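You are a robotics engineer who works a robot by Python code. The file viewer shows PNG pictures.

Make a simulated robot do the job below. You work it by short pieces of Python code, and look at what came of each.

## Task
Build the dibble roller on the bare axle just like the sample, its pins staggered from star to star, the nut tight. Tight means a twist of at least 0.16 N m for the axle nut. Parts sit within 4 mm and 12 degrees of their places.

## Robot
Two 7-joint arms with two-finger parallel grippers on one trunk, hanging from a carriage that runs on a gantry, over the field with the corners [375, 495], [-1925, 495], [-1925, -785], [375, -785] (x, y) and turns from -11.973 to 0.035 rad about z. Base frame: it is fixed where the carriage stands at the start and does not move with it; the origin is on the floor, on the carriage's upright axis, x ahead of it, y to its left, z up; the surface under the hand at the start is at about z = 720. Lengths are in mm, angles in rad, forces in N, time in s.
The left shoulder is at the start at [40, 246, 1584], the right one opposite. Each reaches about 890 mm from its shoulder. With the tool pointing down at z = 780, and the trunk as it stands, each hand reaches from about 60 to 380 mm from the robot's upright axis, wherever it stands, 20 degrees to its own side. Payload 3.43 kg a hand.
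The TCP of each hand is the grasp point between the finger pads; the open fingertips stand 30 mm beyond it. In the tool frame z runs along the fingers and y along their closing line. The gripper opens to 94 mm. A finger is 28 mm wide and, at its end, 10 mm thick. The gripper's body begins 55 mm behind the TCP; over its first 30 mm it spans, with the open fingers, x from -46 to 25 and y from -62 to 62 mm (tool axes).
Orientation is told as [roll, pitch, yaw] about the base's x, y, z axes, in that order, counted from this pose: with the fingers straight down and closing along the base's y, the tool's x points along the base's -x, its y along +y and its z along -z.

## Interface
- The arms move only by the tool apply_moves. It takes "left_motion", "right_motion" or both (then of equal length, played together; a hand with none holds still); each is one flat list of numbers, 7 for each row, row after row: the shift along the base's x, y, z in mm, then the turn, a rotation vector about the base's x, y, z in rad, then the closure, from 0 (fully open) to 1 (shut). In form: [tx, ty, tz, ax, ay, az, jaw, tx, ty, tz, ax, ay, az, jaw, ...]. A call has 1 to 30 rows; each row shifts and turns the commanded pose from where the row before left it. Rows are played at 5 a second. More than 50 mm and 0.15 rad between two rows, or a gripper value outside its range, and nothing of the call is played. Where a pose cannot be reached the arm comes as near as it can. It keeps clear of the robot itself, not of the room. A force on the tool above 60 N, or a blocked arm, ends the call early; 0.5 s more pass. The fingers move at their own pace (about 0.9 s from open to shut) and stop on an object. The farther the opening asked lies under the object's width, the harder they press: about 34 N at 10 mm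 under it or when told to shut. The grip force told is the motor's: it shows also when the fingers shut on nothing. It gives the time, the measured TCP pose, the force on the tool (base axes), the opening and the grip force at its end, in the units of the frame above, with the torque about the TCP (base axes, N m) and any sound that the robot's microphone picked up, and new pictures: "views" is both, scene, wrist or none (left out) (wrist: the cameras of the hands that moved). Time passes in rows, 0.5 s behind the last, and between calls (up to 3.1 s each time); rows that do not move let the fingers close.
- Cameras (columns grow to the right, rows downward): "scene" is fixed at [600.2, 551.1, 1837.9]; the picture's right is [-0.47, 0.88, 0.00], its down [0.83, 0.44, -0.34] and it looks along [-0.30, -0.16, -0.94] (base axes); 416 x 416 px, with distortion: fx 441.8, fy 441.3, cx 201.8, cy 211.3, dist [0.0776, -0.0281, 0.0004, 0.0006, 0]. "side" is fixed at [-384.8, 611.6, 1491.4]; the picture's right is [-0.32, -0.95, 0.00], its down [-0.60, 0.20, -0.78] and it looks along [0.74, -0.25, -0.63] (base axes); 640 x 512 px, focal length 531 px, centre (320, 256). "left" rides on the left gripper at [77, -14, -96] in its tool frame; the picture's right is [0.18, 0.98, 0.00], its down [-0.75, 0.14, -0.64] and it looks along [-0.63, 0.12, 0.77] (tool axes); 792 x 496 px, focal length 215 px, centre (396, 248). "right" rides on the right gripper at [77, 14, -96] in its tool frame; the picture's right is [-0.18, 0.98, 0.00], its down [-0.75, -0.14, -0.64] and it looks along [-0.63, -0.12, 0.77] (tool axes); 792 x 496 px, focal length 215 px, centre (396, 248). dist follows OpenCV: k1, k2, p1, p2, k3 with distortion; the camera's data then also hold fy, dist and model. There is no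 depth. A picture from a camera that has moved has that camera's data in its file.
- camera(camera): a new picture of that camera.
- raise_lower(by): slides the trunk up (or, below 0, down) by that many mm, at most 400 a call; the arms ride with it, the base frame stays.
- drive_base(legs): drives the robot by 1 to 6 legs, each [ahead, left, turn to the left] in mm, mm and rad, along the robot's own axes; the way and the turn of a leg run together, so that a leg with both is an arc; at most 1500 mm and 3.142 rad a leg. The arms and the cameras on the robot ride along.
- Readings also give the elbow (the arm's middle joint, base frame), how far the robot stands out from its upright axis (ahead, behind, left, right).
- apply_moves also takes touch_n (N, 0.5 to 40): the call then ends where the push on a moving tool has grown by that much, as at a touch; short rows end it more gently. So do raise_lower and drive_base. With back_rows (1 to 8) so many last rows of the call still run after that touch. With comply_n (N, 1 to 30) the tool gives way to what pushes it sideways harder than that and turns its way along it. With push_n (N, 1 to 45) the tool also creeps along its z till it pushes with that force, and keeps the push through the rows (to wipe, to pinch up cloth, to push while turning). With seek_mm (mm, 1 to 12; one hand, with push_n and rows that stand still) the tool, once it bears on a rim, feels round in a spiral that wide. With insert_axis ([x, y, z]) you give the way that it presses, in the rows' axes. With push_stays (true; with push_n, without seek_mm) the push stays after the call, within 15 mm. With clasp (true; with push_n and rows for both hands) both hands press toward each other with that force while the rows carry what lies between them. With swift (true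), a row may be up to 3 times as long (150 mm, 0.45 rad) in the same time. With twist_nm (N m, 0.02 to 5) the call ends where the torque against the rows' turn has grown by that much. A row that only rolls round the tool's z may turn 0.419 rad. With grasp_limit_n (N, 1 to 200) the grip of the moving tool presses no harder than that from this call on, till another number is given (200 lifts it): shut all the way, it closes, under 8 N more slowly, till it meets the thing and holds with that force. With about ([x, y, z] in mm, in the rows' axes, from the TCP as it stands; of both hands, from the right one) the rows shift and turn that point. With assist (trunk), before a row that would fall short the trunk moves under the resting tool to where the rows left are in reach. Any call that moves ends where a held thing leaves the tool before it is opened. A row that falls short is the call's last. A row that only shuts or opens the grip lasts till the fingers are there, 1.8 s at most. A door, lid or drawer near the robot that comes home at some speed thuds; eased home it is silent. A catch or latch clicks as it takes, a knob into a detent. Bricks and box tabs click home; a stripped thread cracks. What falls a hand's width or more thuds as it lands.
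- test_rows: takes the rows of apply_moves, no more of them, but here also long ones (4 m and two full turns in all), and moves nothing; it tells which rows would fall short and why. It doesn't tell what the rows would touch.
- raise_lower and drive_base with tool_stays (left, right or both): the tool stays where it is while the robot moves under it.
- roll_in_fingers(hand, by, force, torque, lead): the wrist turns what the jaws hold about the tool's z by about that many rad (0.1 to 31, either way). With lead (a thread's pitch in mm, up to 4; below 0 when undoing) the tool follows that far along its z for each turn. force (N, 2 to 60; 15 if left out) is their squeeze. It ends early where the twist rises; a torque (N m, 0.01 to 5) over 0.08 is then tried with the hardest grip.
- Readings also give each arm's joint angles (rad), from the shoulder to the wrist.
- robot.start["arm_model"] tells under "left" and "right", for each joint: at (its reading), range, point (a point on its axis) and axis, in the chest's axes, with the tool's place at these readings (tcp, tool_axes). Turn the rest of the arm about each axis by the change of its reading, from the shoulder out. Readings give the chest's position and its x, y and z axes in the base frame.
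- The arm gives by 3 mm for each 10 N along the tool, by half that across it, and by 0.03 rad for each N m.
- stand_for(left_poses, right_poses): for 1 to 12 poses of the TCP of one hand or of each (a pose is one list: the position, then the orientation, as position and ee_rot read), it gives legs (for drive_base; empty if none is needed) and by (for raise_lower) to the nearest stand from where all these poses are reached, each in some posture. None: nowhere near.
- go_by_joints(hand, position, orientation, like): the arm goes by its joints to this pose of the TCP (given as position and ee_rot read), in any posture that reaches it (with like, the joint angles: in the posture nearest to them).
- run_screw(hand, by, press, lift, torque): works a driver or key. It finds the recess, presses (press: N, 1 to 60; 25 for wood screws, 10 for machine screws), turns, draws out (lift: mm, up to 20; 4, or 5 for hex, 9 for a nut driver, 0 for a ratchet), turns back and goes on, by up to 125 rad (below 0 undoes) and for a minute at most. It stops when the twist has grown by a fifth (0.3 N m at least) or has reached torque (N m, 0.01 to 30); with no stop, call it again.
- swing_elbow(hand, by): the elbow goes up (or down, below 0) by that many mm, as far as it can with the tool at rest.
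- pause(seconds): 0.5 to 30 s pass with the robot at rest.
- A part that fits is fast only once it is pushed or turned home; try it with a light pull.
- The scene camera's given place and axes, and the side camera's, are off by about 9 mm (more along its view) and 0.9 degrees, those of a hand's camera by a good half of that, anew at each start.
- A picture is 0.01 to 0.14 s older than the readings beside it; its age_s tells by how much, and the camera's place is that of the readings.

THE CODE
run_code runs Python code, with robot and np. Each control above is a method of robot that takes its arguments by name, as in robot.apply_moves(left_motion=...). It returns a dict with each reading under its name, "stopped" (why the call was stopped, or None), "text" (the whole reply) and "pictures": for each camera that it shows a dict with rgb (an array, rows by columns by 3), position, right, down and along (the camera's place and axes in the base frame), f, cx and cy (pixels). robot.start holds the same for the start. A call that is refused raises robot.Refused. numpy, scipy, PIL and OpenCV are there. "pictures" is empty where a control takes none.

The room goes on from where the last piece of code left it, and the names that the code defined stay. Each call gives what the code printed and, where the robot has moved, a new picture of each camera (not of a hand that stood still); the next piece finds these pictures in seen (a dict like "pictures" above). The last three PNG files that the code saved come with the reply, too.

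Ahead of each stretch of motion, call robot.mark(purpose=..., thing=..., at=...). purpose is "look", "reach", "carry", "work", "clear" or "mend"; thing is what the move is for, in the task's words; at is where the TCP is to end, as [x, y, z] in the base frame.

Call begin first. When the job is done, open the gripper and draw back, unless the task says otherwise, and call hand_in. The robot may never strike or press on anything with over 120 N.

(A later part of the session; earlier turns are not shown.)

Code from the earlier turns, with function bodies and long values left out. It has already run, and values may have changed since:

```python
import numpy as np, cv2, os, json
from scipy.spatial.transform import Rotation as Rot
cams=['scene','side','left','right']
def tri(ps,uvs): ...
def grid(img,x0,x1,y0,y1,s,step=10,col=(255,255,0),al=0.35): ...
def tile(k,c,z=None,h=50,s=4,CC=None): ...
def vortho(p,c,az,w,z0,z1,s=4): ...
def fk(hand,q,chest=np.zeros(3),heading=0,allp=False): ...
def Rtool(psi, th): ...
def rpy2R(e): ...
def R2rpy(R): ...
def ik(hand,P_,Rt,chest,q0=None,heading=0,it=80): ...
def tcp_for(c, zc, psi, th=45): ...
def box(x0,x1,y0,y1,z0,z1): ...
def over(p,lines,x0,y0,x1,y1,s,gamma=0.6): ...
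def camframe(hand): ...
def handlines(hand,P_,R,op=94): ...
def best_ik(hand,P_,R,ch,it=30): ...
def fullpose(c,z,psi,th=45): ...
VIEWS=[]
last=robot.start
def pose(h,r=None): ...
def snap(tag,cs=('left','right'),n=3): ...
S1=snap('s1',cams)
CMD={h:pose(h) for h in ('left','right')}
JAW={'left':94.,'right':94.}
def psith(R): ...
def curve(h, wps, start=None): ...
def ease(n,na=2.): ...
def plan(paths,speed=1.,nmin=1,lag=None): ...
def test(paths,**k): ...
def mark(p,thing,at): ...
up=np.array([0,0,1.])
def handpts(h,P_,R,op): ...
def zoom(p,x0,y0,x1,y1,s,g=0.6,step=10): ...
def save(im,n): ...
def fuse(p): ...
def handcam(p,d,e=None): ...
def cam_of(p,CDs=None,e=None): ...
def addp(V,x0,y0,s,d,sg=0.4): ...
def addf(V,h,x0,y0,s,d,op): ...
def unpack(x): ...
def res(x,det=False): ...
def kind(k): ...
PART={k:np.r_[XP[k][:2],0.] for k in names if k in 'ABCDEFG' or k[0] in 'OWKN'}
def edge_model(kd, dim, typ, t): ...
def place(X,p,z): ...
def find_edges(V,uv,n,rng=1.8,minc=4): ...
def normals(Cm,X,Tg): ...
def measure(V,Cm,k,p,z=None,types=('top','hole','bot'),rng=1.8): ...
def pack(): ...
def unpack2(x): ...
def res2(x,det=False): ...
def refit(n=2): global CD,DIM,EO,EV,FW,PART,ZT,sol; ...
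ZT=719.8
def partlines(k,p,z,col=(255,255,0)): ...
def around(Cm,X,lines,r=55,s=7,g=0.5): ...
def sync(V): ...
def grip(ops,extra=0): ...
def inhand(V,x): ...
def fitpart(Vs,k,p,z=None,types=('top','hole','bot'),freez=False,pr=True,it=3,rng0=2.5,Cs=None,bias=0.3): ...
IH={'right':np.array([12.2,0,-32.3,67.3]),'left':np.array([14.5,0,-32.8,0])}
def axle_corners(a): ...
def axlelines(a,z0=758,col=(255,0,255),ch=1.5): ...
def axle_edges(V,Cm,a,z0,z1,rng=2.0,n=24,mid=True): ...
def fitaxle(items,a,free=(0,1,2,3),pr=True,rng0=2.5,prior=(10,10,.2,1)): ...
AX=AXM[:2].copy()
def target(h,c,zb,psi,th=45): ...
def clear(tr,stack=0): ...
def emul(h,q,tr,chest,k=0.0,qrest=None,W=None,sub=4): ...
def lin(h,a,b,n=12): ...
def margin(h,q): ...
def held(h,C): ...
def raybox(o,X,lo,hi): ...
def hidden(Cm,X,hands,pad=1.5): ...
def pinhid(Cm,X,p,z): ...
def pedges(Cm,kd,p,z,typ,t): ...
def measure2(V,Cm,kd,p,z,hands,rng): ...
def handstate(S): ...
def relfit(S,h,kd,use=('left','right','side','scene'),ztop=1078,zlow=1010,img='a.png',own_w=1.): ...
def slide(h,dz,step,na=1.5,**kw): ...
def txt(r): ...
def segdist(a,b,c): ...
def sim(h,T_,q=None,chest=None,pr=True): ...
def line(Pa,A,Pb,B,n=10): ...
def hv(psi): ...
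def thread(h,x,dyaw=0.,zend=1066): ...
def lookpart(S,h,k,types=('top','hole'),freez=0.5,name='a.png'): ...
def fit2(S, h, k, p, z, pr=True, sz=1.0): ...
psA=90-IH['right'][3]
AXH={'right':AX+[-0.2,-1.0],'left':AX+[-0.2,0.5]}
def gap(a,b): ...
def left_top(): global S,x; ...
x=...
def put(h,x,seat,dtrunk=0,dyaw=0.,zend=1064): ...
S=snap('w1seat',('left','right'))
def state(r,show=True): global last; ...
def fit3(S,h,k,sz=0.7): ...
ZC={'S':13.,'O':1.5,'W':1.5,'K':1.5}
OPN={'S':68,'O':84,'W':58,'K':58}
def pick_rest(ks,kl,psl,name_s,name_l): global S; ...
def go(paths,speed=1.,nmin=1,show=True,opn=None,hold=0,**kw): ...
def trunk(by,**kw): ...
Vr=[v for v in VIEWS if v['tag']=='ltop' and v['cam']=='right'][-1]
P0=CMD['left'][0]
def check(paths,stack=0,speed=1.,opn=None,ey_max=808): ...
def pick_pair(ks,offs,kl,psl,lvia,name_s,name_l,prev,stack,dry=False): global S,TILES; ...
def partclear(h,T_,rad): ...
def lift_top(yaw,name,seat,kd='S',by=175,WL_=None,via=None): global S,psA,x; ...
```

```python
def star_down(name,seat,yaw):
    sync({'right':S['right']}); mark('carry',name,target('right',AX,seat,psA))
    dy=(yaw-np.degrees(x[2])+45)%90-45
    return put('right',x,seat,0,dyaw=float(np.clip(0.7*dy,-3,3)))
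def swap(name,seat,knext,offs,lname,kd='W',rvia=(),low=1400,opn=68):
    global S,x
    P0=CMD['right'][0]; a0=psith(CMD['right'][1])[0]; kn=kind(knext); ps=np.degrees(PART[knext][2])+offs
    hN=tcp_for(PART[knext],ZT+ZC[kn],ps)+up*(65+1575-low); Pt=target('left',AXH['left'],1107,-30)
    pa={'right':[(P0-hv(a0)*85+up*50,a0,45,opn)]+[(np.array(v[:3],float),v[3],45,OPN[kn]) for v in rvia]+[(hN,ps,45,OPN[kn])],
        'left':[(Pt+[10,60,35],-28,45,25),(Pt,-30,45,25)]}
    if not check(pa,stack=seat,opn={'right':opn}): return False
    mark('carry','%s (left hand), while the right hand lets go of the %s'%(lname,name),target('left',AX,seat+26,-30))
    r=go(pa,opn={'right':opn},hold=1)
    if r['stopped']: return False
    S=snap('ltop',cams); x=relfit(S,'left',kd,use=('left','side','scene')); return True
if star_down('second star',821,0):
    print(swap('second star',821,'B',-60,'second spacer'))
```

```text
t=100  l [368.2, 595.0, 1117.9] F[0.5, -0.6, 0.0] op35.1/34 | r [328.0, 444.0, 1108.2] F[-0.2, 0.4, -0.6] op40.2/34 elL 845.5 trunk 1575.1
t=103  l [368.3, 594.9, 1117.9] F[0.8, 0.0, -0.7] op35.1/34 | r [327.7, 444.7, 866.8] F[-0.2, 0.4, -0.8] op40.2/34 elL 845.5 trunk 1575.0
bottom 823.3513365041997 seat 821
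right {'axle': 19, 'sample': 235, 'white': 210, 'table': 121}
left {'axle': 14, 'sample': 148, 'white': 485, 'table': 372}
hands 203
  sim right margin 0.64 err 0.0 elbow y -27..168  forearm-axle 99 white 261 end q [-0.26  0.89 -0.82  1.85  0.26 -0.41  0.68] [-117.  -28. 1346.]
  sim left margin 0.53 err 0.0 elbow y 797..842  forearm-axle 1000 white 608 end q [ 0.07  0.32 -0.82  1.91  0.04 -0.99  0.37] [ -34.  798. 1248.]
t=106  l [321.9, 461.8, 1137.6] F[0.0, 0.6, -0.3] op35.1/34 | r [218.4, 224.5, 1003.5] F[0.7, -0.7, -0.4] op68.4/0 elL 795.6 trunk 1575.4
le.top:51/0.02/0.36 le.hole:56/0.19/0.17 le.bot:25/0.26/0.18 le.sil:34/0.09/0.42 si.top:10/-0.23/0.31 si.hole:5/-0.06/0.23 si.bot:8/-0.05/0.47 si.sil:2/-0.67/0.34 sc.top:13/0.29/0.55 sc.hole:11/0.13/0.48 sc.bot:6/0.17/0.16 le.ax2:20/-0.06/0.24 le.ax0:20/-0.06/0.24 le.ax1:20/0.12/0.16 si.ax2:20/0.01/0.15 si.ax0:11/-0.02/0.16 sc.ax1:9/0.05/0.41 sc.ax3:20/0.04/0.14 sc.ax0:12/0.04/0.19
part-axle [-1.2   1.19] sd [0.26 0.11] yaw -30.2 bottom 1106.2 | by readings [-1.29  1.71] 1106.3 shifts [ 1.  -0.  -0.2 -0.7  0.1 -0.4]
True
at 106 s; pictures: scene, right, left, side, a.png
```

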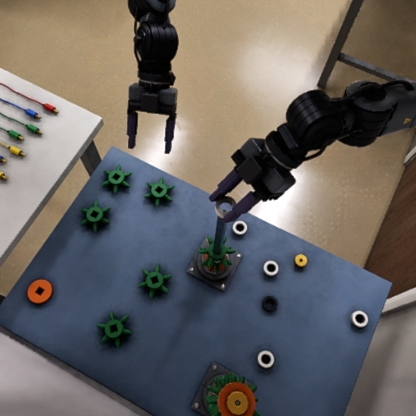

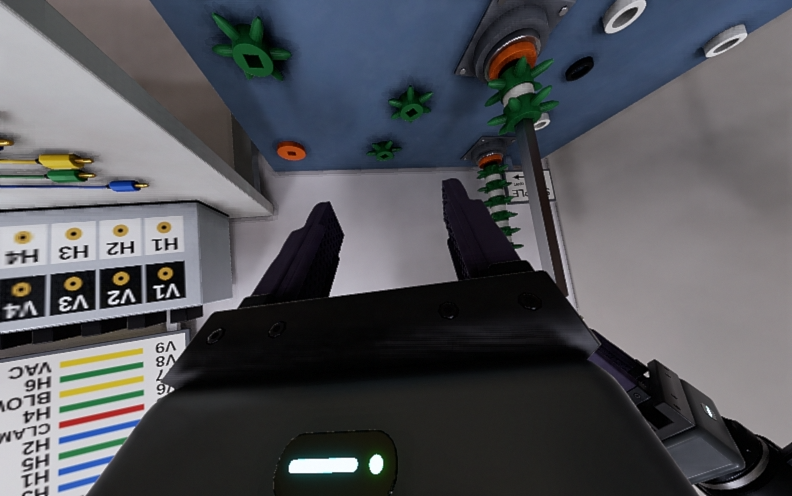

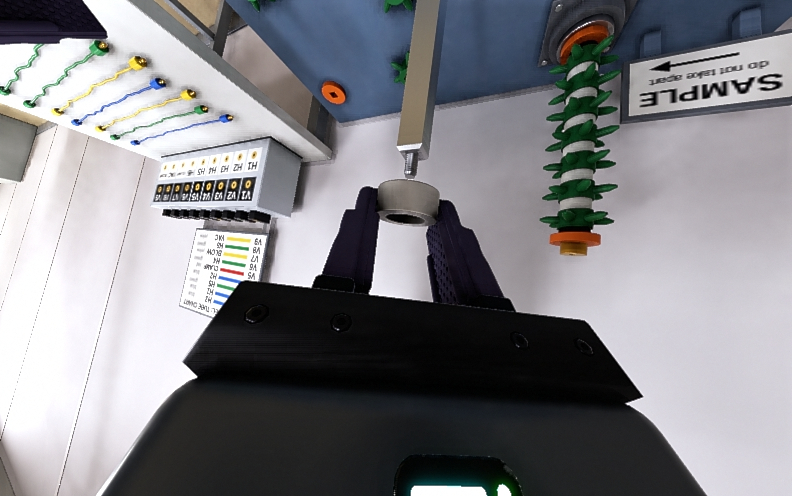

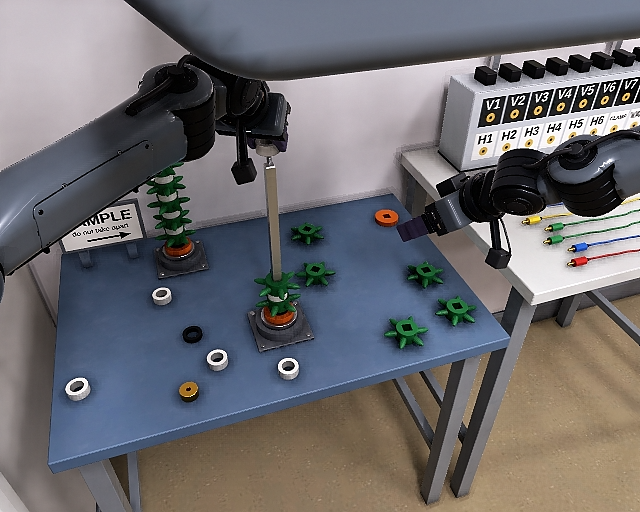

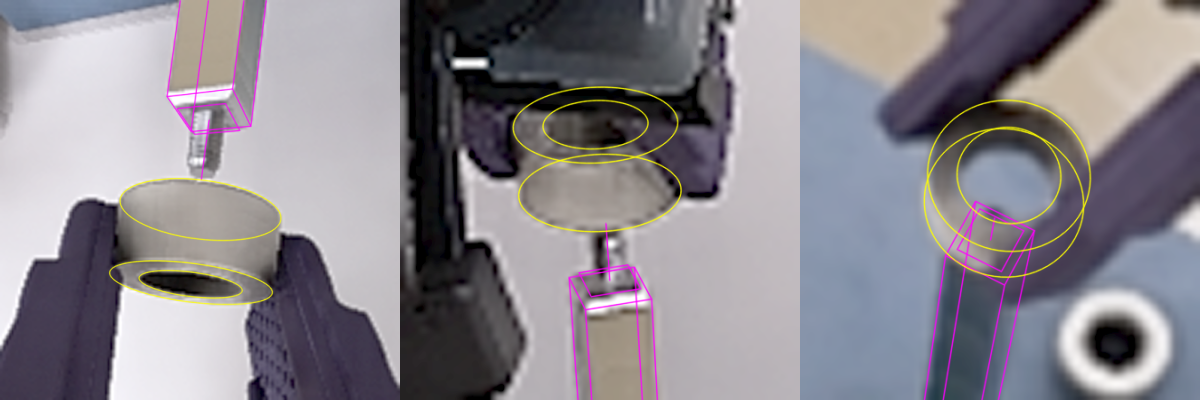

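```python
def lsim(q,seat,k,psl,via,cz=1400,pr=True):
    ch=np.array([-119.2,466.8,cz]); P0=target('left',AXH['left'],seat+1,-30); pW=tcp_for(PART[k],ZT+1.5,psl)
    w=[(P0-hv(-30)*78+up*28,-25,45,58)]+[(np.array(v[:3],float),v[3],45,58) for v in via]+[(pW+up*65,psl,45,58)]
    D,s,_=curve('left',w,start=(P0,Rtool(-30,45))); T_=[(d[:3],Rtool(d[3],45),58) for d in D[::40]]+[(D[-1,:3],Rtool(psl,45),58)]+[(pW+up*z,Rtool(psl,45),58) for z in(40,20,0)]
    clear({'left':T_[2:]},seat); q,mg,ey=sim('left',T_,q,ch)
    ch2=np.r_[ch[:2],1575]; Pa=pW+up*(1575-cz); W=np.array([368,595,1120.]); Pt=target('left',AXH['left'],1107,-30)
    q,_,_=sim('left',line(Pa,psl,W,-25)+line(W,-25,Pt,-30,5)+line(Pt,-30,Pt-up*45,-30,3),q,ch2); return q
Pt=pose('left')[0]; q0,_,_=sim('left',line(Pt,-30,Pt-up*84,-30,4))
for k,psl,via in (('W5',5,[(290,570,890,0)]),('W2',5,[]),('W1',-10,[]),('W6',30,[(260,600,890,10)])):
    print(k); lsim(q0,847,k,psl,via)
```

```text
sim left margin 0.67 err 0.0 elbow y 790..797  forearm-axle 1000 white 558 end q [ 0.06  0.3  -0.86  1.68  0.1  -0.76  0.35] [ -38.  790. 1246.]
W5
left {'axle': 14, 'sample': 47, 'white': 403, 'table': 2}
  sim left margin 0.54 err 0.0 elbow y 742..827  forearm-axle 112 white 485 end q [ 0.32  0.14 -0.61  0.82  0.22 -0.4   0.59] [  52.  743. 1088.]
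  sim left margin 0.59 err 0.0 elbow y 764..862  forearm-axle 146 white 581 end q [ 0.09  0.34 -0.88  1.8   0.07 -0.87  0.41] [ -29.  804. 1251.]
W2
left {'axle': 7, 'sample': 229, 'white': 393, 'table': 2}
  sim left margin 0.64 err 0.0 elbow y 768..818  forearm-axle 103 white 480 end q [-0.11  0.24 -0.88  1.36  0.67 -0.51  0.48] [ -96.  769. 1065.]
  sim left margin 0.59 err 0.0 elbow y 786..873  forearm-axle 163 white 553 end q [ 0.13  0.37 -0.93  1.8   0.07 -0.87  0.46] [ -20.  812. 1255.]
W1
left {'axle': 7, 'sample': 231, 'white': 391, 'table': 2}
  sim left margin 0.55 err 0.0 elbow y 735..810  forearm-axle 103 white 419 end q [-0.13  0.15 -1.06  1.32  0.7  -0.45  0.35] [-106.  735. 1062.]
  sim left margin 0.59 err 0.0 elbow y 758..875  forearm-axle 154 white 491 end q [ 0.13  0.37 -0.93  1.8   0.07 -0.87  0.47] [ -18.  813. 1256.]
W6
left {'axle': 14, 'sample': 238, 'white': 405, 'table': 2}
  sim left margin 0.58 err 0.0 elbow y 802..875  forearm-axle 112 white 485 end q [-0.18  0.46 -0.57  1.39  0.57 -0.6   0.81] [-110.  847. 1089.]
  sim left margin 0.59 err 0.0 elbow y 816..889  forearm-axle 226 white 581 end q [ 0.15  0.38 -0.95  1.8   0.07 -0.87  0.49] [ -14.  816. 1257.]
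at 106 s; pictures: none, as the robot has not moved
```

```python
def swing_q(h,q,chest,dz):
    q=np.array(q,float); z0=fk(h,q,chest,0,True)[2][3][2]; P_,R=fk(h,q,chest)
    for i in range(400):
        p,R_,pts,axs=fk(h,q,chest,0,True); J=np.vstack([np.cross(axs,p-pts).T/300,axs.T]); n=np.linalg.svd(J)[2][-1]
        de=sum(np.cross(axs[j],pts[3]-pts[j])*n[j] for j in range(3))
        if de[1]*(1 if h=='left' else -1)>0: n=-n; de=-de
        if pts[3][2]-z0<=dz or de[2]>0: break
        e=np.r_[(P_-p)/300,Rot.from_matrix(R@R_.T).as_rotvec()]; q=q+0.01*n+np.linalg.pinv(J)@e
    return q,pts[3]
ch=np.array(last['chest position'])
for dz in(-8,-12,-15,-30): print(dz,swing_q('left',last['left_joint angles'],ch,dz))
q,_=swing_q('left',last['left_joint angles'],ch,-15); q,_,_=sim('left',line(Pt,-30,Pt-up*84,-30,4),q)
for seat,k,psl,via in ((847,'W6',30,[(260,600,890,10)]),(890,'W5',5,[(290,570,930,0)]),(933,'W2',5,[]),(976,'W1',-10,[]),(1019,'K2',0,[])):
    print(k); q=lsim(q,seat,k,psl,via)
```

```text
-8 (array([-0.024,  0.228, -0.71 ,  1.916,  0.054, -0.981,  0.204]), array([ -62.431,  769.423, 1240.254]))
-12 (array([-0.092,  0.14 , -0.631,  1.916,  0.075, -0.978,  0.059]), array([ -84.038,  741.965, 1236.462]))
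-15 (array([-0.13 ,  0.085, -0.585,  1.916,  0.086, -0.975, -0.029]), array([ -96.056,  724.235, 1235.834]))
-30 (array([-0.13 ,  0.085, -0.585,  1.916,  0.086, -0.975, -0.029]), array([ -96.056,  724.235, 1235.834]))
  sim left margin 0.48 err 0.0 elbow y 722..724  forearm-axle 1000 white 558 end q [-0.13  0.08 -0.57  1.68  0.06 -0.74 -0.01] [ -96.  722. 1236.]
W6
left {'axle': 14, 'sample': 238, 'white': 405, 'table': 2}
  sim left margin 0.51 err 0.0 elbow y 731..775  forearm-axle 112 white 485 end q [-0.28  0.17 -0.16  1.4   0.44 -0.45  0.43] [-141.  765. 1069.]
  sim left margin 0.59 err 0.0 elbow y 760..804  forearm-axle 226 white 581 end q [-0.05  0.2  -0.7   1.8   0.07 -0.86  0.16] [ -73.  760. 1238.]
W5
left {'axle': 14, 'sample': 47, 'white': 411, 'table': 2}
  sim left margin 0.47 err 0.0 elbow y 723..797  forearm-axle 112 white 500 end q [ 0.3   0.07 -0.45  0.8   0.22 -0.35  0.42] [  47.  723. 1084.]
  sim left margin 0.52 err 0.0 elbow y 740..821  forearm-axle 146 white 579 end q [-0.01  0.25 -0.76  1.79  0.07 -0.85  0.24] [ -59.  776. 1241.]
W2
left {'axle': 0, 'sample': 229, 'white': 411, 'table': 2}
  sim left margin 0.51 err 0.0 elbow y 728..803  forearm-axle 103 white 491 end q [-0.1   0.11 -0.77  1.11  0.59 -0.32  0.48] [ -90.  729. 1060.]
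  sim left margin 0.57 err 0.0 elbow y 748..854  forearm-axle 161 white 534 end q [ 0.06  0.29 -0.87  1.64  0.1  -0.73  0.35] [ -39.  788. 1246.]
W1
left {'axle': 3, 'sample': 231, 'white': 393, 'table': 2}
  sim left margin 0.11 err 8.9 elbow y 602..803  forearm-axle 103 white 416 end q [ 0.1  -0.29 -0.51  0.24  0.41  0.29  0.24] [ -21.  602. 1084.]
  sim left margin 0.35 err 0.0 elbow y 669..862  forearm-axle 95 white 452 end q [ 0.17  0.29 -1.04  1.35  0.13 -0.51  0.51] [  -6.  784. 1250.]
K2
left {'axle': 0, 'sample': 174, 'white': 444, 'table': 2}
  sim left margin 0.18 err 444.9 elbow y 609..802  forearm-axle 105 white 431 end q [ 0.29  0.01 -0.61  0.29 -0.01  0.2   0.58] [  41.  700. 1082.]
  sim left margin 0.53 err 0.0 elbow y 738..850  forearm-axle 99 white 530 end q [ 0.1   0.26 -0.8   1.36 -0.31 -0.46  0.55] [ -25.  778. 1245.]
at 106 s; pictures: none, as the robot has not moved
```

```python
mark('carry','second spacer (left elbow kept clear of the door handle)',target('left',AX,847,-30))
r=state(robot.swing_elbow(hand='left',by=-13)); txt(r); print(r['left_joint angles'],r['left_elbow'])
S=snap('ltop',cams); x=relfit(S,'left','W',use=('left','side','scene'))
sync({'left':S['left']})
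if np.linalg.norm(x[:2]-AX)<4 and x[3]>1100:
    print(put('left',x,847,175))
    S=snap('seat',('left','right'))
    print(pick_pair('B',-60,'W6',30,[(260,600,890,10)],'third star','white spacer','second spacer',847,dry=True))
```

```text
t=107  l [321.5, 461.7, 1137.4] F[0.4, -1.7, -0.4] op35.1/34 | r [218.0, 224.2, 1003.3] F[0.4, -0.2, 0.6] op68.4/0 elL 765.5 trunk 1574.7
[-0.031, 0.218, -0.702, 1.918, 0.052, -0.984, 0.194] [-65.2, 765.5, 1241.3]
le.top:50/0.02/0.31 le.hole:56/0.19/0.16 le.bot:24/0.27/0.37 le.sil:19/0.19/0.28 si.top:10/-0.15/0.29 si.hole:5/0.15/0.22 si.bot:7/-0.21/0.46 si.sil:3/-0.49/0.22 sc.top:10/0.23/0.34 sc.hole:10/0.18/0.51 sc.bot:6/0.20/0.12 le.ax2:20/-0.09/0.20 le.ax0:20/-0.07/0.23 le.ax1:20/0.14/0.16 si.ax2:20/0.05/0.16 si.ax0:10/0.06/0.16 sc.ax1:9/0.04/0.41 sc.ax3:20/0.01/0.14 sc.ax0:13/0.02/0.16
part-axle [-2.04  1.06] sd [0.26 0.09] yaw -30.1 bottom 1106.3 | by readings [-1.72  1.64] 1106.0 shifts [ 1.5 -0.4 -0.1 -0.9  0.  -0.2]
t=109  l [324.8, 461.5, 1096.6] F[-0.9, -1.2, 0.6] op35.1/34 | r [218.2, 224.5, 1003.4] F[0.1, -0.2, 0.5] op68.4/0 elL 763.9 trunk 1574.7
t=110  l [325.1, 459.3, 1055.9] F[-0.3, -0.8, 0.2] op35.1/34 | r [218.3, 224.7, 1003.4] F[0.4, 0.7, -0.2] op68.4/0 elL 761.2 trunk 1574.7
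t=112  l [324.0, 460.3, 881.1] F[-0.9, -0.5, -0.2] op34.7/34 | r [218.6, 225.4, 829.3] F[-0.4, -0.6, 0.1] op68.4/0 elL 761.0 trunk 1399.5
bottom 849.0692496277846 seat 847
True
  B ok [229.4 230.2] yaw 80.4 z 720.4 in hand [  12.     0.  -109.5   60.6] top:64/0.41 hole:28/0.26 bot:15/0.17 sil:13/0.56
left {'axle': 7, 'sample': 224, 'white': 387, 'table': 66}
right {'axle': 156, 'sample': 451, 'white': 114, 'table': 13}
hands 166
  sim left margin 0.58 err 0.0 elbow y 765..832  forearm-axle 102 white 480 end q [-0.32  0.39 -0.36  1.66  0.57 -0.69  0.56] [-152.  832. 1089.]
  sim right margin 0.67 err 0.0 elbow y -28..4  forearm-axle 309 white 117 end q [-0.18  0.77 -0.89  1.59  0.26 -0.27  0.67] [-108.    4. 1139.]
False
at 112 s; pictures: scene, right, left, side, a.png, b.png
```

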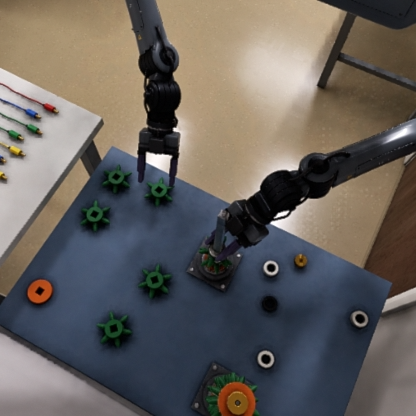

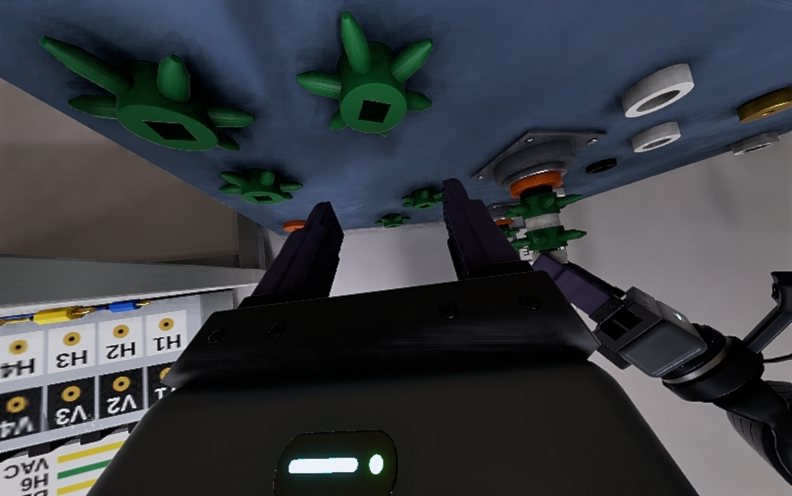

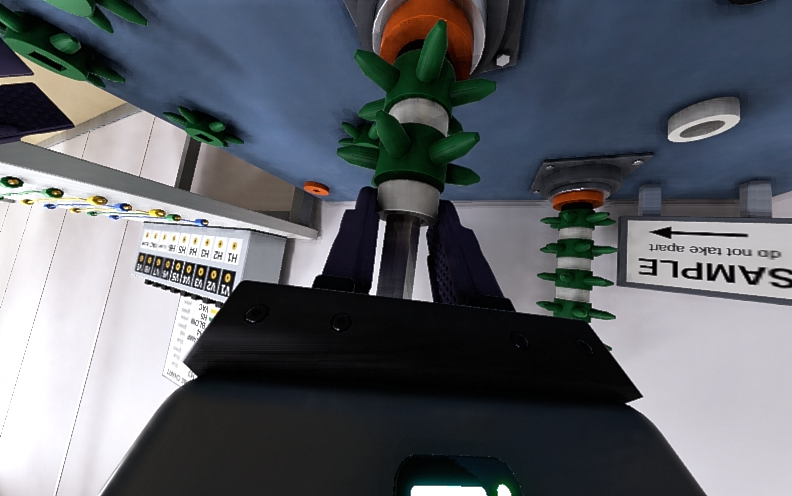

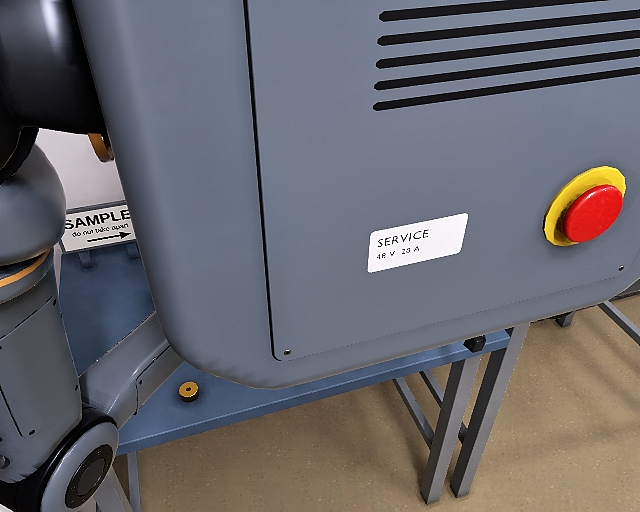

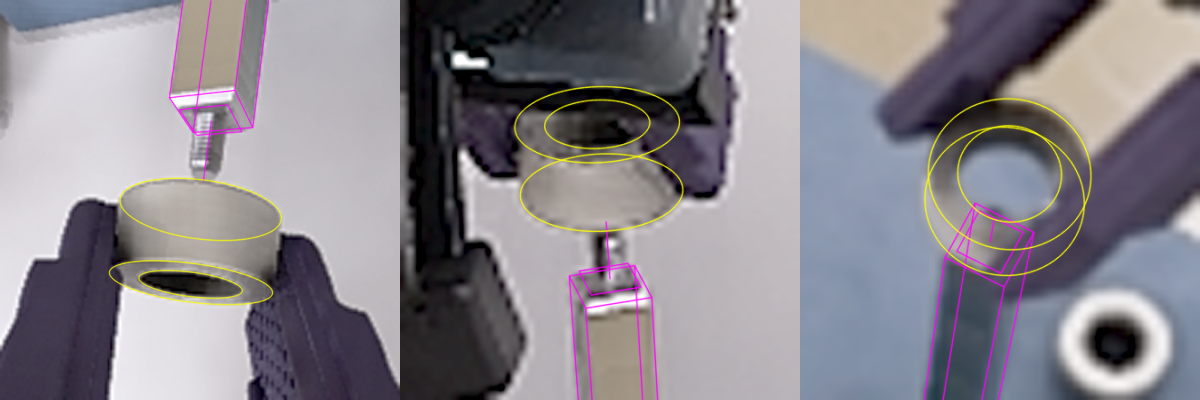

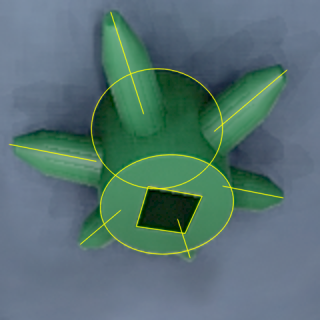

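```python
def cyc(q,P0,k,psl,via,W,pw,cz0=1400,cz=1400,a1=-25):
    ch=np.array([-119.2,466.8,cz0]); pW=tcp_for(PART[k],ZT+1.5,psl)
    w=[(P0-hv(-30)*78+up*28,a1,45,58)]+[(np.array(v[:3],float),v[3],45,58) for v in via]+[(pW+up*(65+cz0-cz),psl,45,58)]
    D,s,_=curve('left',w,start=(P0,Rtool(-30,45))); T_=[(d[:3],Rtool(d[3],45),58) for d in D[::50]]+[(D[-1,:3],Rtool(psl,45),58)]+[(pW+up*(z+cz0-cz),Rtool(psl,45),58) for z in(30,0)]
    q,mg,ey=sim('left',T_,q,ch,pr=False); e0=fk('left',q,ch,0,True)[2][3][1]
    ch2=np.r_[ch[:2],1575]; Pa=pW+up*(1575-cz); W=np.array(W,float); Pt=target('left',AXH['left'],1107,-30)
    q,mg2,ey2=sim('left',line(Pa,psl,W,pw,7)+line(W,pw,Pt,-30,5),q,ch2,pr=False)
    return 'out max %d pick %d | up max %d end %d | margin %.2f'%(ey,e0,ey2,fk('left',q,ch2,0,True)[2][3][1],min(mg,mg2))
q=last['left_joint angles']; P0=CMD['left'][0]
for k,psl,via in (('W6',45,[(265,590,890,25)]),('W6',60,[(280,590,890,35)]),('W5',5,[(300,565,890,0)]),('W5',-10,[(300,565,890,0)]),('W2',0,[]),('W2',20,[]),('W1',0,[])):
    for W,pw in (((368,595,1120),-25),((380,595,1120),-10)):
        print(k,psl,pw,cyc(q,P0,k,psl,via,W,pw))
```

```text
W6 45 -25 out max 784 pick 767 | up max 839 end 786 | margin 0.37
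W6 45 -10 out max 784 pick 767 | up max 803 end 767 | margin 0.37
W6 60 -25 out max 781 pick 725 | up max 824 end 778 | margin 0.20
W6 60 -10 out max 781 pick 725 | up max 788 end 758 | margin 0.20
W5 5 -25 out max 791 pick 724 | up max 819 end 777 | margin 0.48
W5 5 -10 out max 791 pick 724 | up max 792 end 764 | margin 0.48
W5 -10 -25 out max 791 pick 756 | up max 825 end 780 | margin 0.57
W5 -10 -10 out max 791 pick 756 | up max 798 end 769 | margin 0.57
W2 0 -25 out max 789 pick 755 | up max 835 end 787 | margin 0.59
W2 0 -10 out max 789 pick 755 | up max 795 end 766 | margin 0.59
W2 20 -25 out max 777 pick 691 | up max 826 end 781 | margin 0.40
W2 20 -10 out max 777 pick 691 | up max 785 end 759 | margin 0.40
W1 0 -25 out max 775 pick 680 | up max 831 end 785 | margin 0.38
W1 0 -10 out max 775 pick 680 | up max 788 end 761 | margin 0.38
at 112 s; pictures: none, as the robot has not moved
```

```python
WLd=(np.array([338,600,1120.]),-10)
ok=pick_pair('B',-60,'W6',45,[(262,590,895,22)],'third star','white spacer','second spacer',847); print(ok)
if ok: print(lift_top(90,'third star',864,WL_=WLd))
```

```text
B ok [229.5 230.2] yaw 80.4 z 720.4 in hand [  12.     0.  -109.5   60.6] top:64/0.41 hole:28/0.26 bot:15/0.17 sil:13/0.56
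left {'axle': 7, 'sample': 224, 'white': 387, 'table': 66}
right {'axle': 156, 'sample': 451, 'white': 114, 'table': 13}
hands 166
  sim left margin 0.40 err 0.0 elbow y 745..787  forearm-axle 101 white 479 end q [-0.23  0.24 -0.38  1.57  0.87 -0.75  0.46] [-126.  784. 1070.]
  sim right margin 0.67 err 0.0 elbow y -28..3  forearm-axle 309 white 117 end q [-0.18  0.77 -0.89  1.59  0.26 -0.27  0.67] [-108.    4. 1140.]
t=117  l [283.0, 820.1, 817.5] F[-0.7, 0.1, 0.2] op58.1/0 | r [218.9, 224.7, 763.6] F[-0.2, 0.4, -0.3] op68.4/0 elL 782.3 trunk 1399.1
  B ok [229.6 229.8] yaw 80.7 z 719.9 in hand [ 11.3   0.4 -43.1  60.4] top:63/0.41 hole:40/0.27 bot:15/0.32 sil:12/0.24
  W6 ok [290.5 828.6] yaw -1.7 z 719.3 in hand [ 11.    0.4 -98.2 -46.7] top:64/0.27 hole:44/0.16 bot:13/0.28 sil:29/0.29
t=118  l [283.3, 819.8, 750.9] F[-0.5, 0.0, 0.0] op58.1/0 | r [218.9, 224.8, 763.5] F[0.8, 0.0, -1.0] op40.3/34 elL 763.5 trunk 1399.1
  B ok [229.8 229.6] yaw 80.0 z 720.0 in hand [ 11.5   0.2 -43.   59.8] top:57/0.50 hole:40/0.14 bot:15/0.28
  W6 ok [291.7 829.2] yaw -1.7 z 718.6 in hand [ 12.8   0.8 -32.6 -46.6] top:50/0.48 hole:53/0.22 bot:16/0.21 sil:36/0.39
t=119  l [283.3, 820.0, 750.8] F[-0.1, 0.8, 0.1] op34.6/33 | r [218.9, 224.8, 763.5] F[-0.1, 0.3, 0.0] op40.3/34 elL 761.9 trunk 1399.1
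IH {'right': array([ 11.469,   0.   , -42.977,  59.926]), 'left': array([ 12.772,   0.   , -32.621,   0.   ])}
True
t=122  l [283.2, 818.9, 925.2] F[-0.3, 0.3, -0.6] op34.5/33 | r [218.5, 225.4, 937.8] F[-0.2, 0.1, 0.1] op40.3/34 elL 764.6 trunk 1576.3
psA 30.07397657264525 part clear 8.000000000000227
right {'axle': 22, 'sample': 249, 'white': 188, 'table': 197}
left {'axle': 105, 'sample': 180, 'white': 597, 'table': 181}
hands 76
  sim right margin 0.32 err 0.0 elbow y -27..78  forearm-axle 279 white 242 end q [ 0.21  0.5  -0.93  1.97 -0.11 -0.98  0.71] [   4.   79. 1278.]
  sim left margin 0.54 err 0.0 elbow y 766..817  forearm-axle 207 white 667 end q [-0.15  0.35 -0.54  1.97  0.23 -0.94  0.28] [-101.  815. 1252.]
t=125  l [336.0, 601.0, 1120.6] F[0.6, 0.0, -0.6] op34.5/33 | r [321.6, 448.7, 1149.7] F[-0.3, 0.2, -0.8] op40.3/34 elL 811.5 trunk 1575.8
le.bot:25/-0.03/0.18 le.sil:6/0.09/0.23 ri.top:49/0.33/0.45 ri.hole:40/0.11/0.14 ri.bot:16/-0.19/0.35 ri.sil:10/-0.08/0.32 si.top:6/0.03/0.60 si.bot:10/-0.05/0.22 si.sil:6/-0.26/0.16 sc.top:14/-0.05/0.48 sc.hole:10/-0.23/0.21 sc.bot:6/0.35/0.18 le.ax2:17/-0.10/0.22 le.ax0:18/0.12/0.36 le.ax1:20/-0.02/0.29 ri.ax3:17/-0.17/0.14 ri.ax1:20/0.06/0.18 ri.ax2:20/0.06/0.19 si.ax2:20/0.08/0.15 si.ax0:20/0.03/0.20 sc.ax1:9/-0.15/0.40 sc.ax3:12/0.04/0.39 sc.ax0:8/0.15/0.10
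part-axle [-1.07 -0.64] sd [0.06 0.05] yaw 89.6 bottom 1107.2 | by readings [-2.01  0.47] 1106.6 shifts [-1.4 -1.5  2.1 -1.4 -0.1  0.1 -0.1  0. ]
True
at 125 s; pictures: scene, right, left, side, b.png, a.png
```

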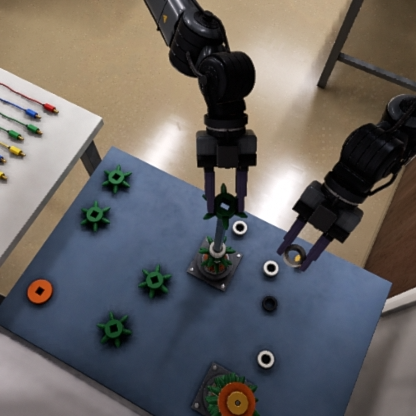

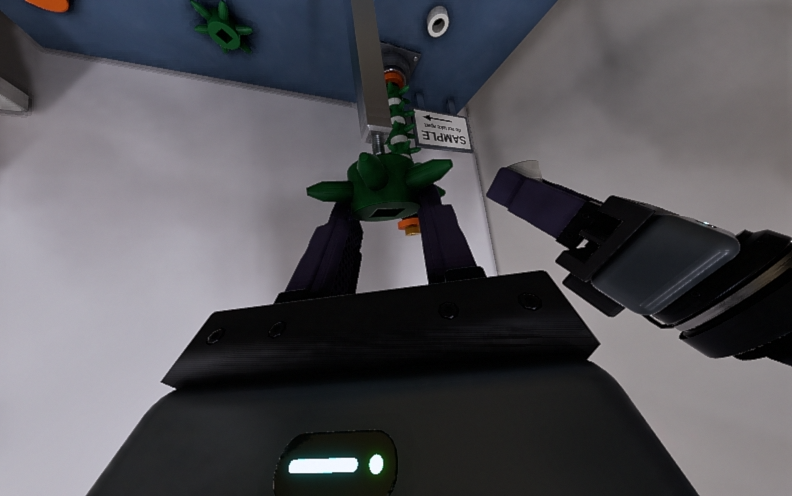

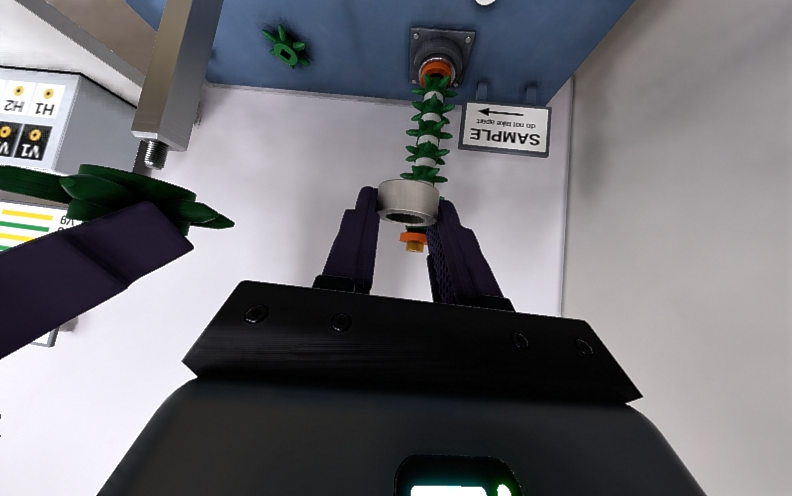

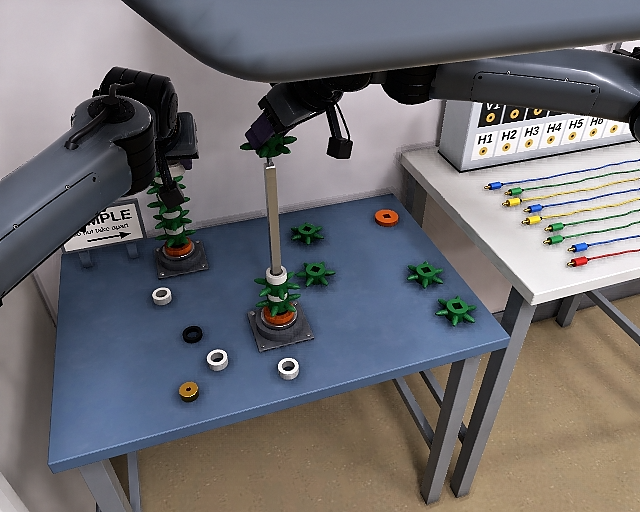

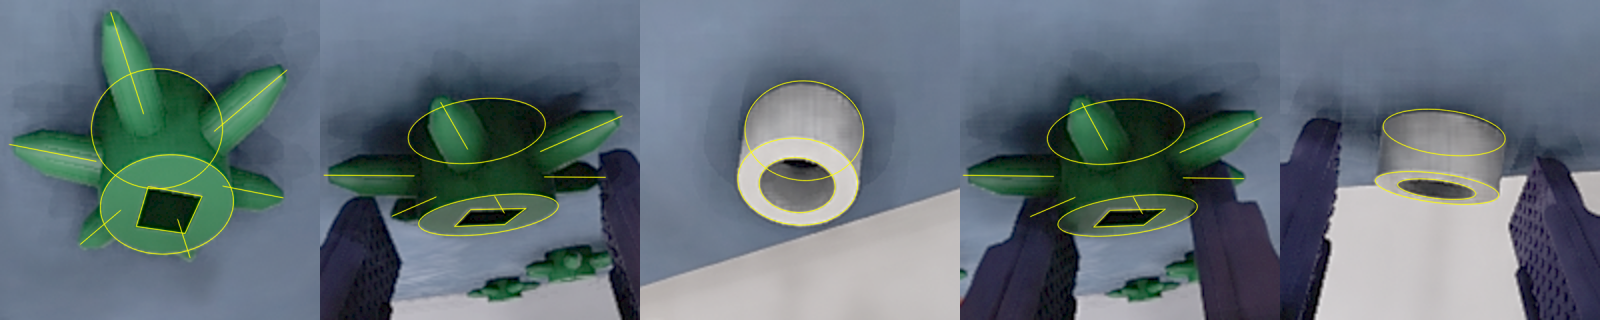

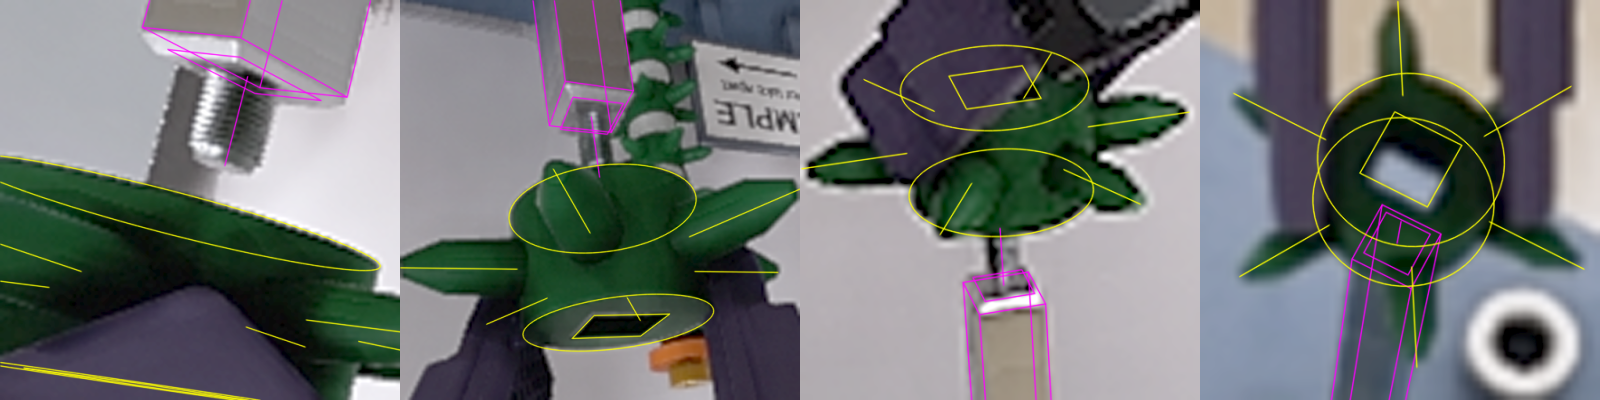

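```python
if star_down('third star',864,90):
    print(swap('third star',864,'A',-120,'third spacer'))
```

```text
t=127  l [335.9, 601.2, 1120.3] F[0.5, 0.5, -0.4] op34.5/34 | r [323.2, 446.6, 1105.1] F[-0.7, 0.3, -0.2] op40.3/34 elL 812.9 trunk 1575.9
t=129  l [335.9, 601.2, 1120.3] F[-0.1, 0.8, -0.6] op34.5/33 | r [324.0, 449.2, 906.5] F[-0.6, 0.7, 0.6] op40.3/34 elL 812.9 trunk 1576.1
bottom 863.5227505663312 seat 864
right {'axle': 18, 'sample': 256, 'white': 146, 'table': 162}
left {'axle': 15, 'sample': 180, 'white': 486, 'table': 371}
hands 164
  sim right margin 0.61 err 0.0 elbow y 27..152  forearm-axle 100 white 290 end q [-0.22  0.67 -0.77  1.73  0.86 -0.88  0.82] [-120.   28. 1299.]
  sim left margin 0.50 err 0.0 elbow y 768..812  forearm-axle 1000 white 611 end q [-0.03  0.22 -0.71  1.92  0.07 -0.99  0.2 ] [ -66.  768. 1241.]
t=133  l [322.1, 461.7, 1138.4] F[0.0, 0.8, 0.1] op34.5/33 | r [243.0, 111.9, 1003.1] F[-0.4, 0.2, 0.0] op68.3/0 elL 770.2 trunk 1576.2
le.top:50/0.06/0.43 le.hole:55/0.13/0.20 le.bot:25/0.22/0.21 le.sil:35/0.17/0.38 si.top:9/0.00/0.36 si.hole:6/-0.01/0.25 si.bot:6/0.01/0.36 si.sil:3/-0.17/0.09 sc.top:11/0.32/0.41 sc.hole:10/0.16/0.42 sc.bot:6/0.22/0.08 le.ax2:20/-0.08/0.27 le.ax0:20/0.01/0.19 le.ax1:20/0.06/0.13 si.ax2:20/0.05/0.16 si.ax0:11/0.01/0.16 sc.ax1:13/-0.02/0.21 sc.ax3:19/0.12/0.46 sc.ax0:5/-0.26/0.53
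part-axle [-0.12  1.43] sd [0.26 0.11] yaw -29.8 bottom 1107.6 | by readings [-0.41  1.56] 1106.3 shifts [ 0.7 -2.1 -0.1 -0.4 -0.1 -0.5]
True
at 133 s; pictures: scene, right, left, side, a.png
```

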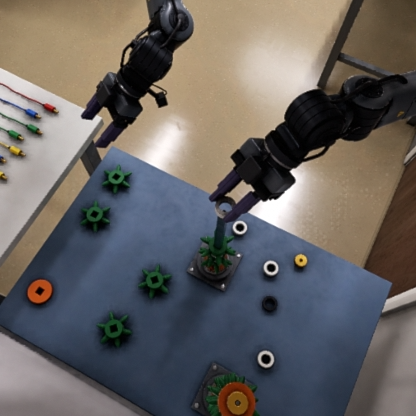

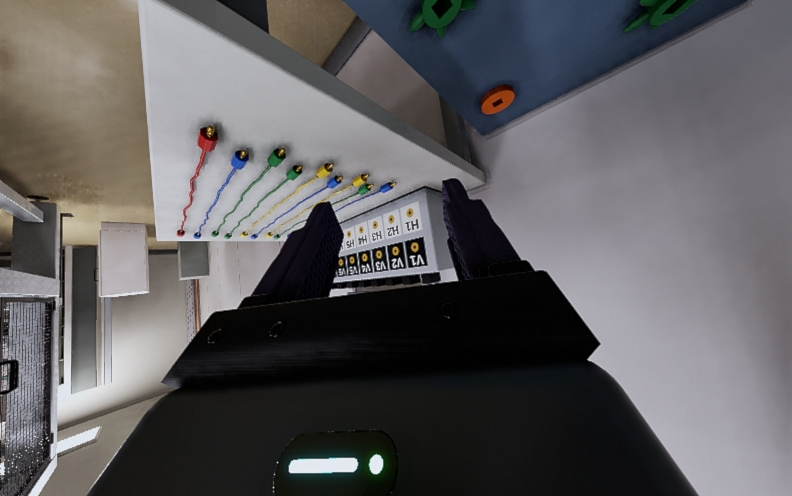

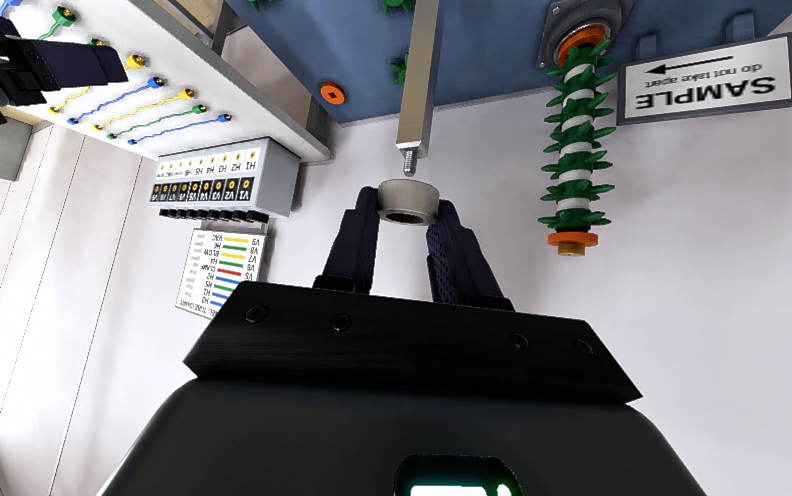

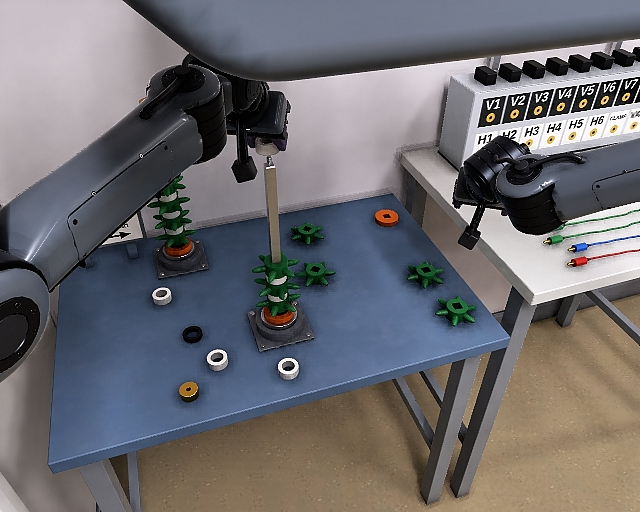

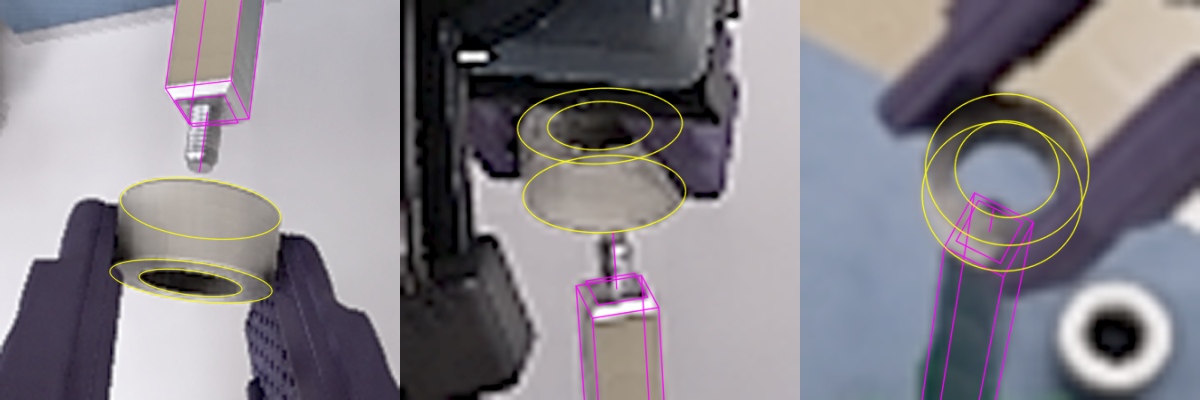

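```python
def lowcheck(dz):
    ch=np.array(last['chest position'])-up*dz; P_,R=CMD['right']; T_=[(P_-up*(dz+d),R,68) for d in(0,30,65)]
    clear({'right':T_}); q,mg,_=sim('right',T_,chest=ch); X=np.vstack([handpts('right',*t) for t in T_])
    return mg>0.12 and np.min(np.hypot(np.maximum(X[:,1]-30,0),np.maximum(X[:,2]-833,0)))>15
ok=lowcheck(175)
if ok:
    sync({'left':S['left']}); mark('carry','third spacer',target('left',AX,890,-30))
    ok=put('left',x,890,175,zend=1066)
if ok:
    S=snap('seat',('left','right'))
    ok=pick_pair('A',-120,'W5',5,[(295,570,935,0)],'fourth star','white spacer','third spacer',890); print(ok)
```

```text
right {'axle': 241, 'sample': 518, 'white': 29, 'table': 13}
  sim right margin 0.65 err 0.0 elbow y 38..55  forearm-axle 276 white 118 end q [-0.17  0.57 -0.79  1.48  0.76 -0.74  0.95] [-109.   56. 1105.]
t=135  l [321.1, 458.8, 1098.5] F[0.0, -0.3, -0.4] op34.5/33 | r [243.0, 111.8, 1003.0] F[-0.1, -1.0, 1.1] op68.3/0 elL 766.8 trunk 1576.2
t=138  l [322.5, 460.3, 923.6] F[-0.6, 1.1, 0.0] op34.5/33 | r [242.3, 113.2, 828.0] F[-0.4, 0.9, -0.7] op68.3/0 elL 769.0 trunk 1398.9
bottom 890.979486204511 seat 890
  A ok [250.9 108.8] yaw 84.6 z 719.6 in hand [   8.8    1.1 -108.5  119.7] top:58/0.55 hole:32/0.14 bot:7/0.13 sil:17/0.17
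left {'axle': 7, 'sample': 47, 'white': 394, 'table': 66}
right {'axle': 233, 'sample': 517, 'white': 28, 'table': 13}
hands 226
  sim left margin 0.49 err 0.0 elbow y 755..807  forearm-axle 102 white 494 end q [ 0.21  0.17 -0.48  1.17  0.22 -0.6   0.43] [  17.  755. 1075.]
  sim right margin 0.61 err 0.0 elbow y 24..55  forearm-axle 275 white 120 end q [-0.17  0.57 -0.8   1.48  0.77 -0.75  0.96] [-108.   55. 1103.]
t=142  l [474.6, 666.1, 816.3] F[0.6, 0.4, 0.0] op57.8/0 | r [241.3, 115.4, 764.5] F[0.1, 0.2, 0.2] op68.3/0 elL 752.3 trunk 1398.9
  A ok [251.1 108.7] yaw 85.4 z 720.0 in hand [ 11.8   0.6 -44.5 120.5] top:63/0.29 hole:40/0.23 bot:6/0.11 sil:12/0.26
  W5 ok [484.3 666.4] yaw -0.1 z 719.1 in hand [ 10.1   0.2 -97.5  -5. ] top:62/0.21 hole:44/0.16 bot:10/0.25 sil:30/0.15
t=143  l [471.8, 666.0, 751.0] F[0.7, -0.4, -0.8] op57.8/0 | r [241.5, 115.6, 764.5] F[0.4, -0.4, 0.5] op40.4/33 elL 727.3 trunk 1398.8
  A ok [251.8 108.1] yaw 84.9 z 719.8 in hand [ 12.   -0.  -44.5 120.5] top:62/0.42 hole:40/0.18 bot:5/0.16 sil:8/0.22
  W5 ok [484.9 666.8] yaw -0.1 z 719.0 in hand [ 13.    0.1 -32.8  -5. ] top:64/0.19 hole:56/0.15 bot:13/0.30 sil:36/0.50
t=144  l [471.5, 665.7, 751.3] F[-0.6, 0.8, -0.5] op35.8/34 | r [241.5, 115.6, 764.5] F[0.2, -0.5, -0.3] op40.4/34 elL 728.2 trunk 1398.8
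IH {'right': array([ 11.983,   0.   , -44.513, 120.307]), 'left': array([ 12.983,   0.   , -32.79 ,   0.   ])}
True
at 144 s; pictures: scene, right, left, side, b.png
```

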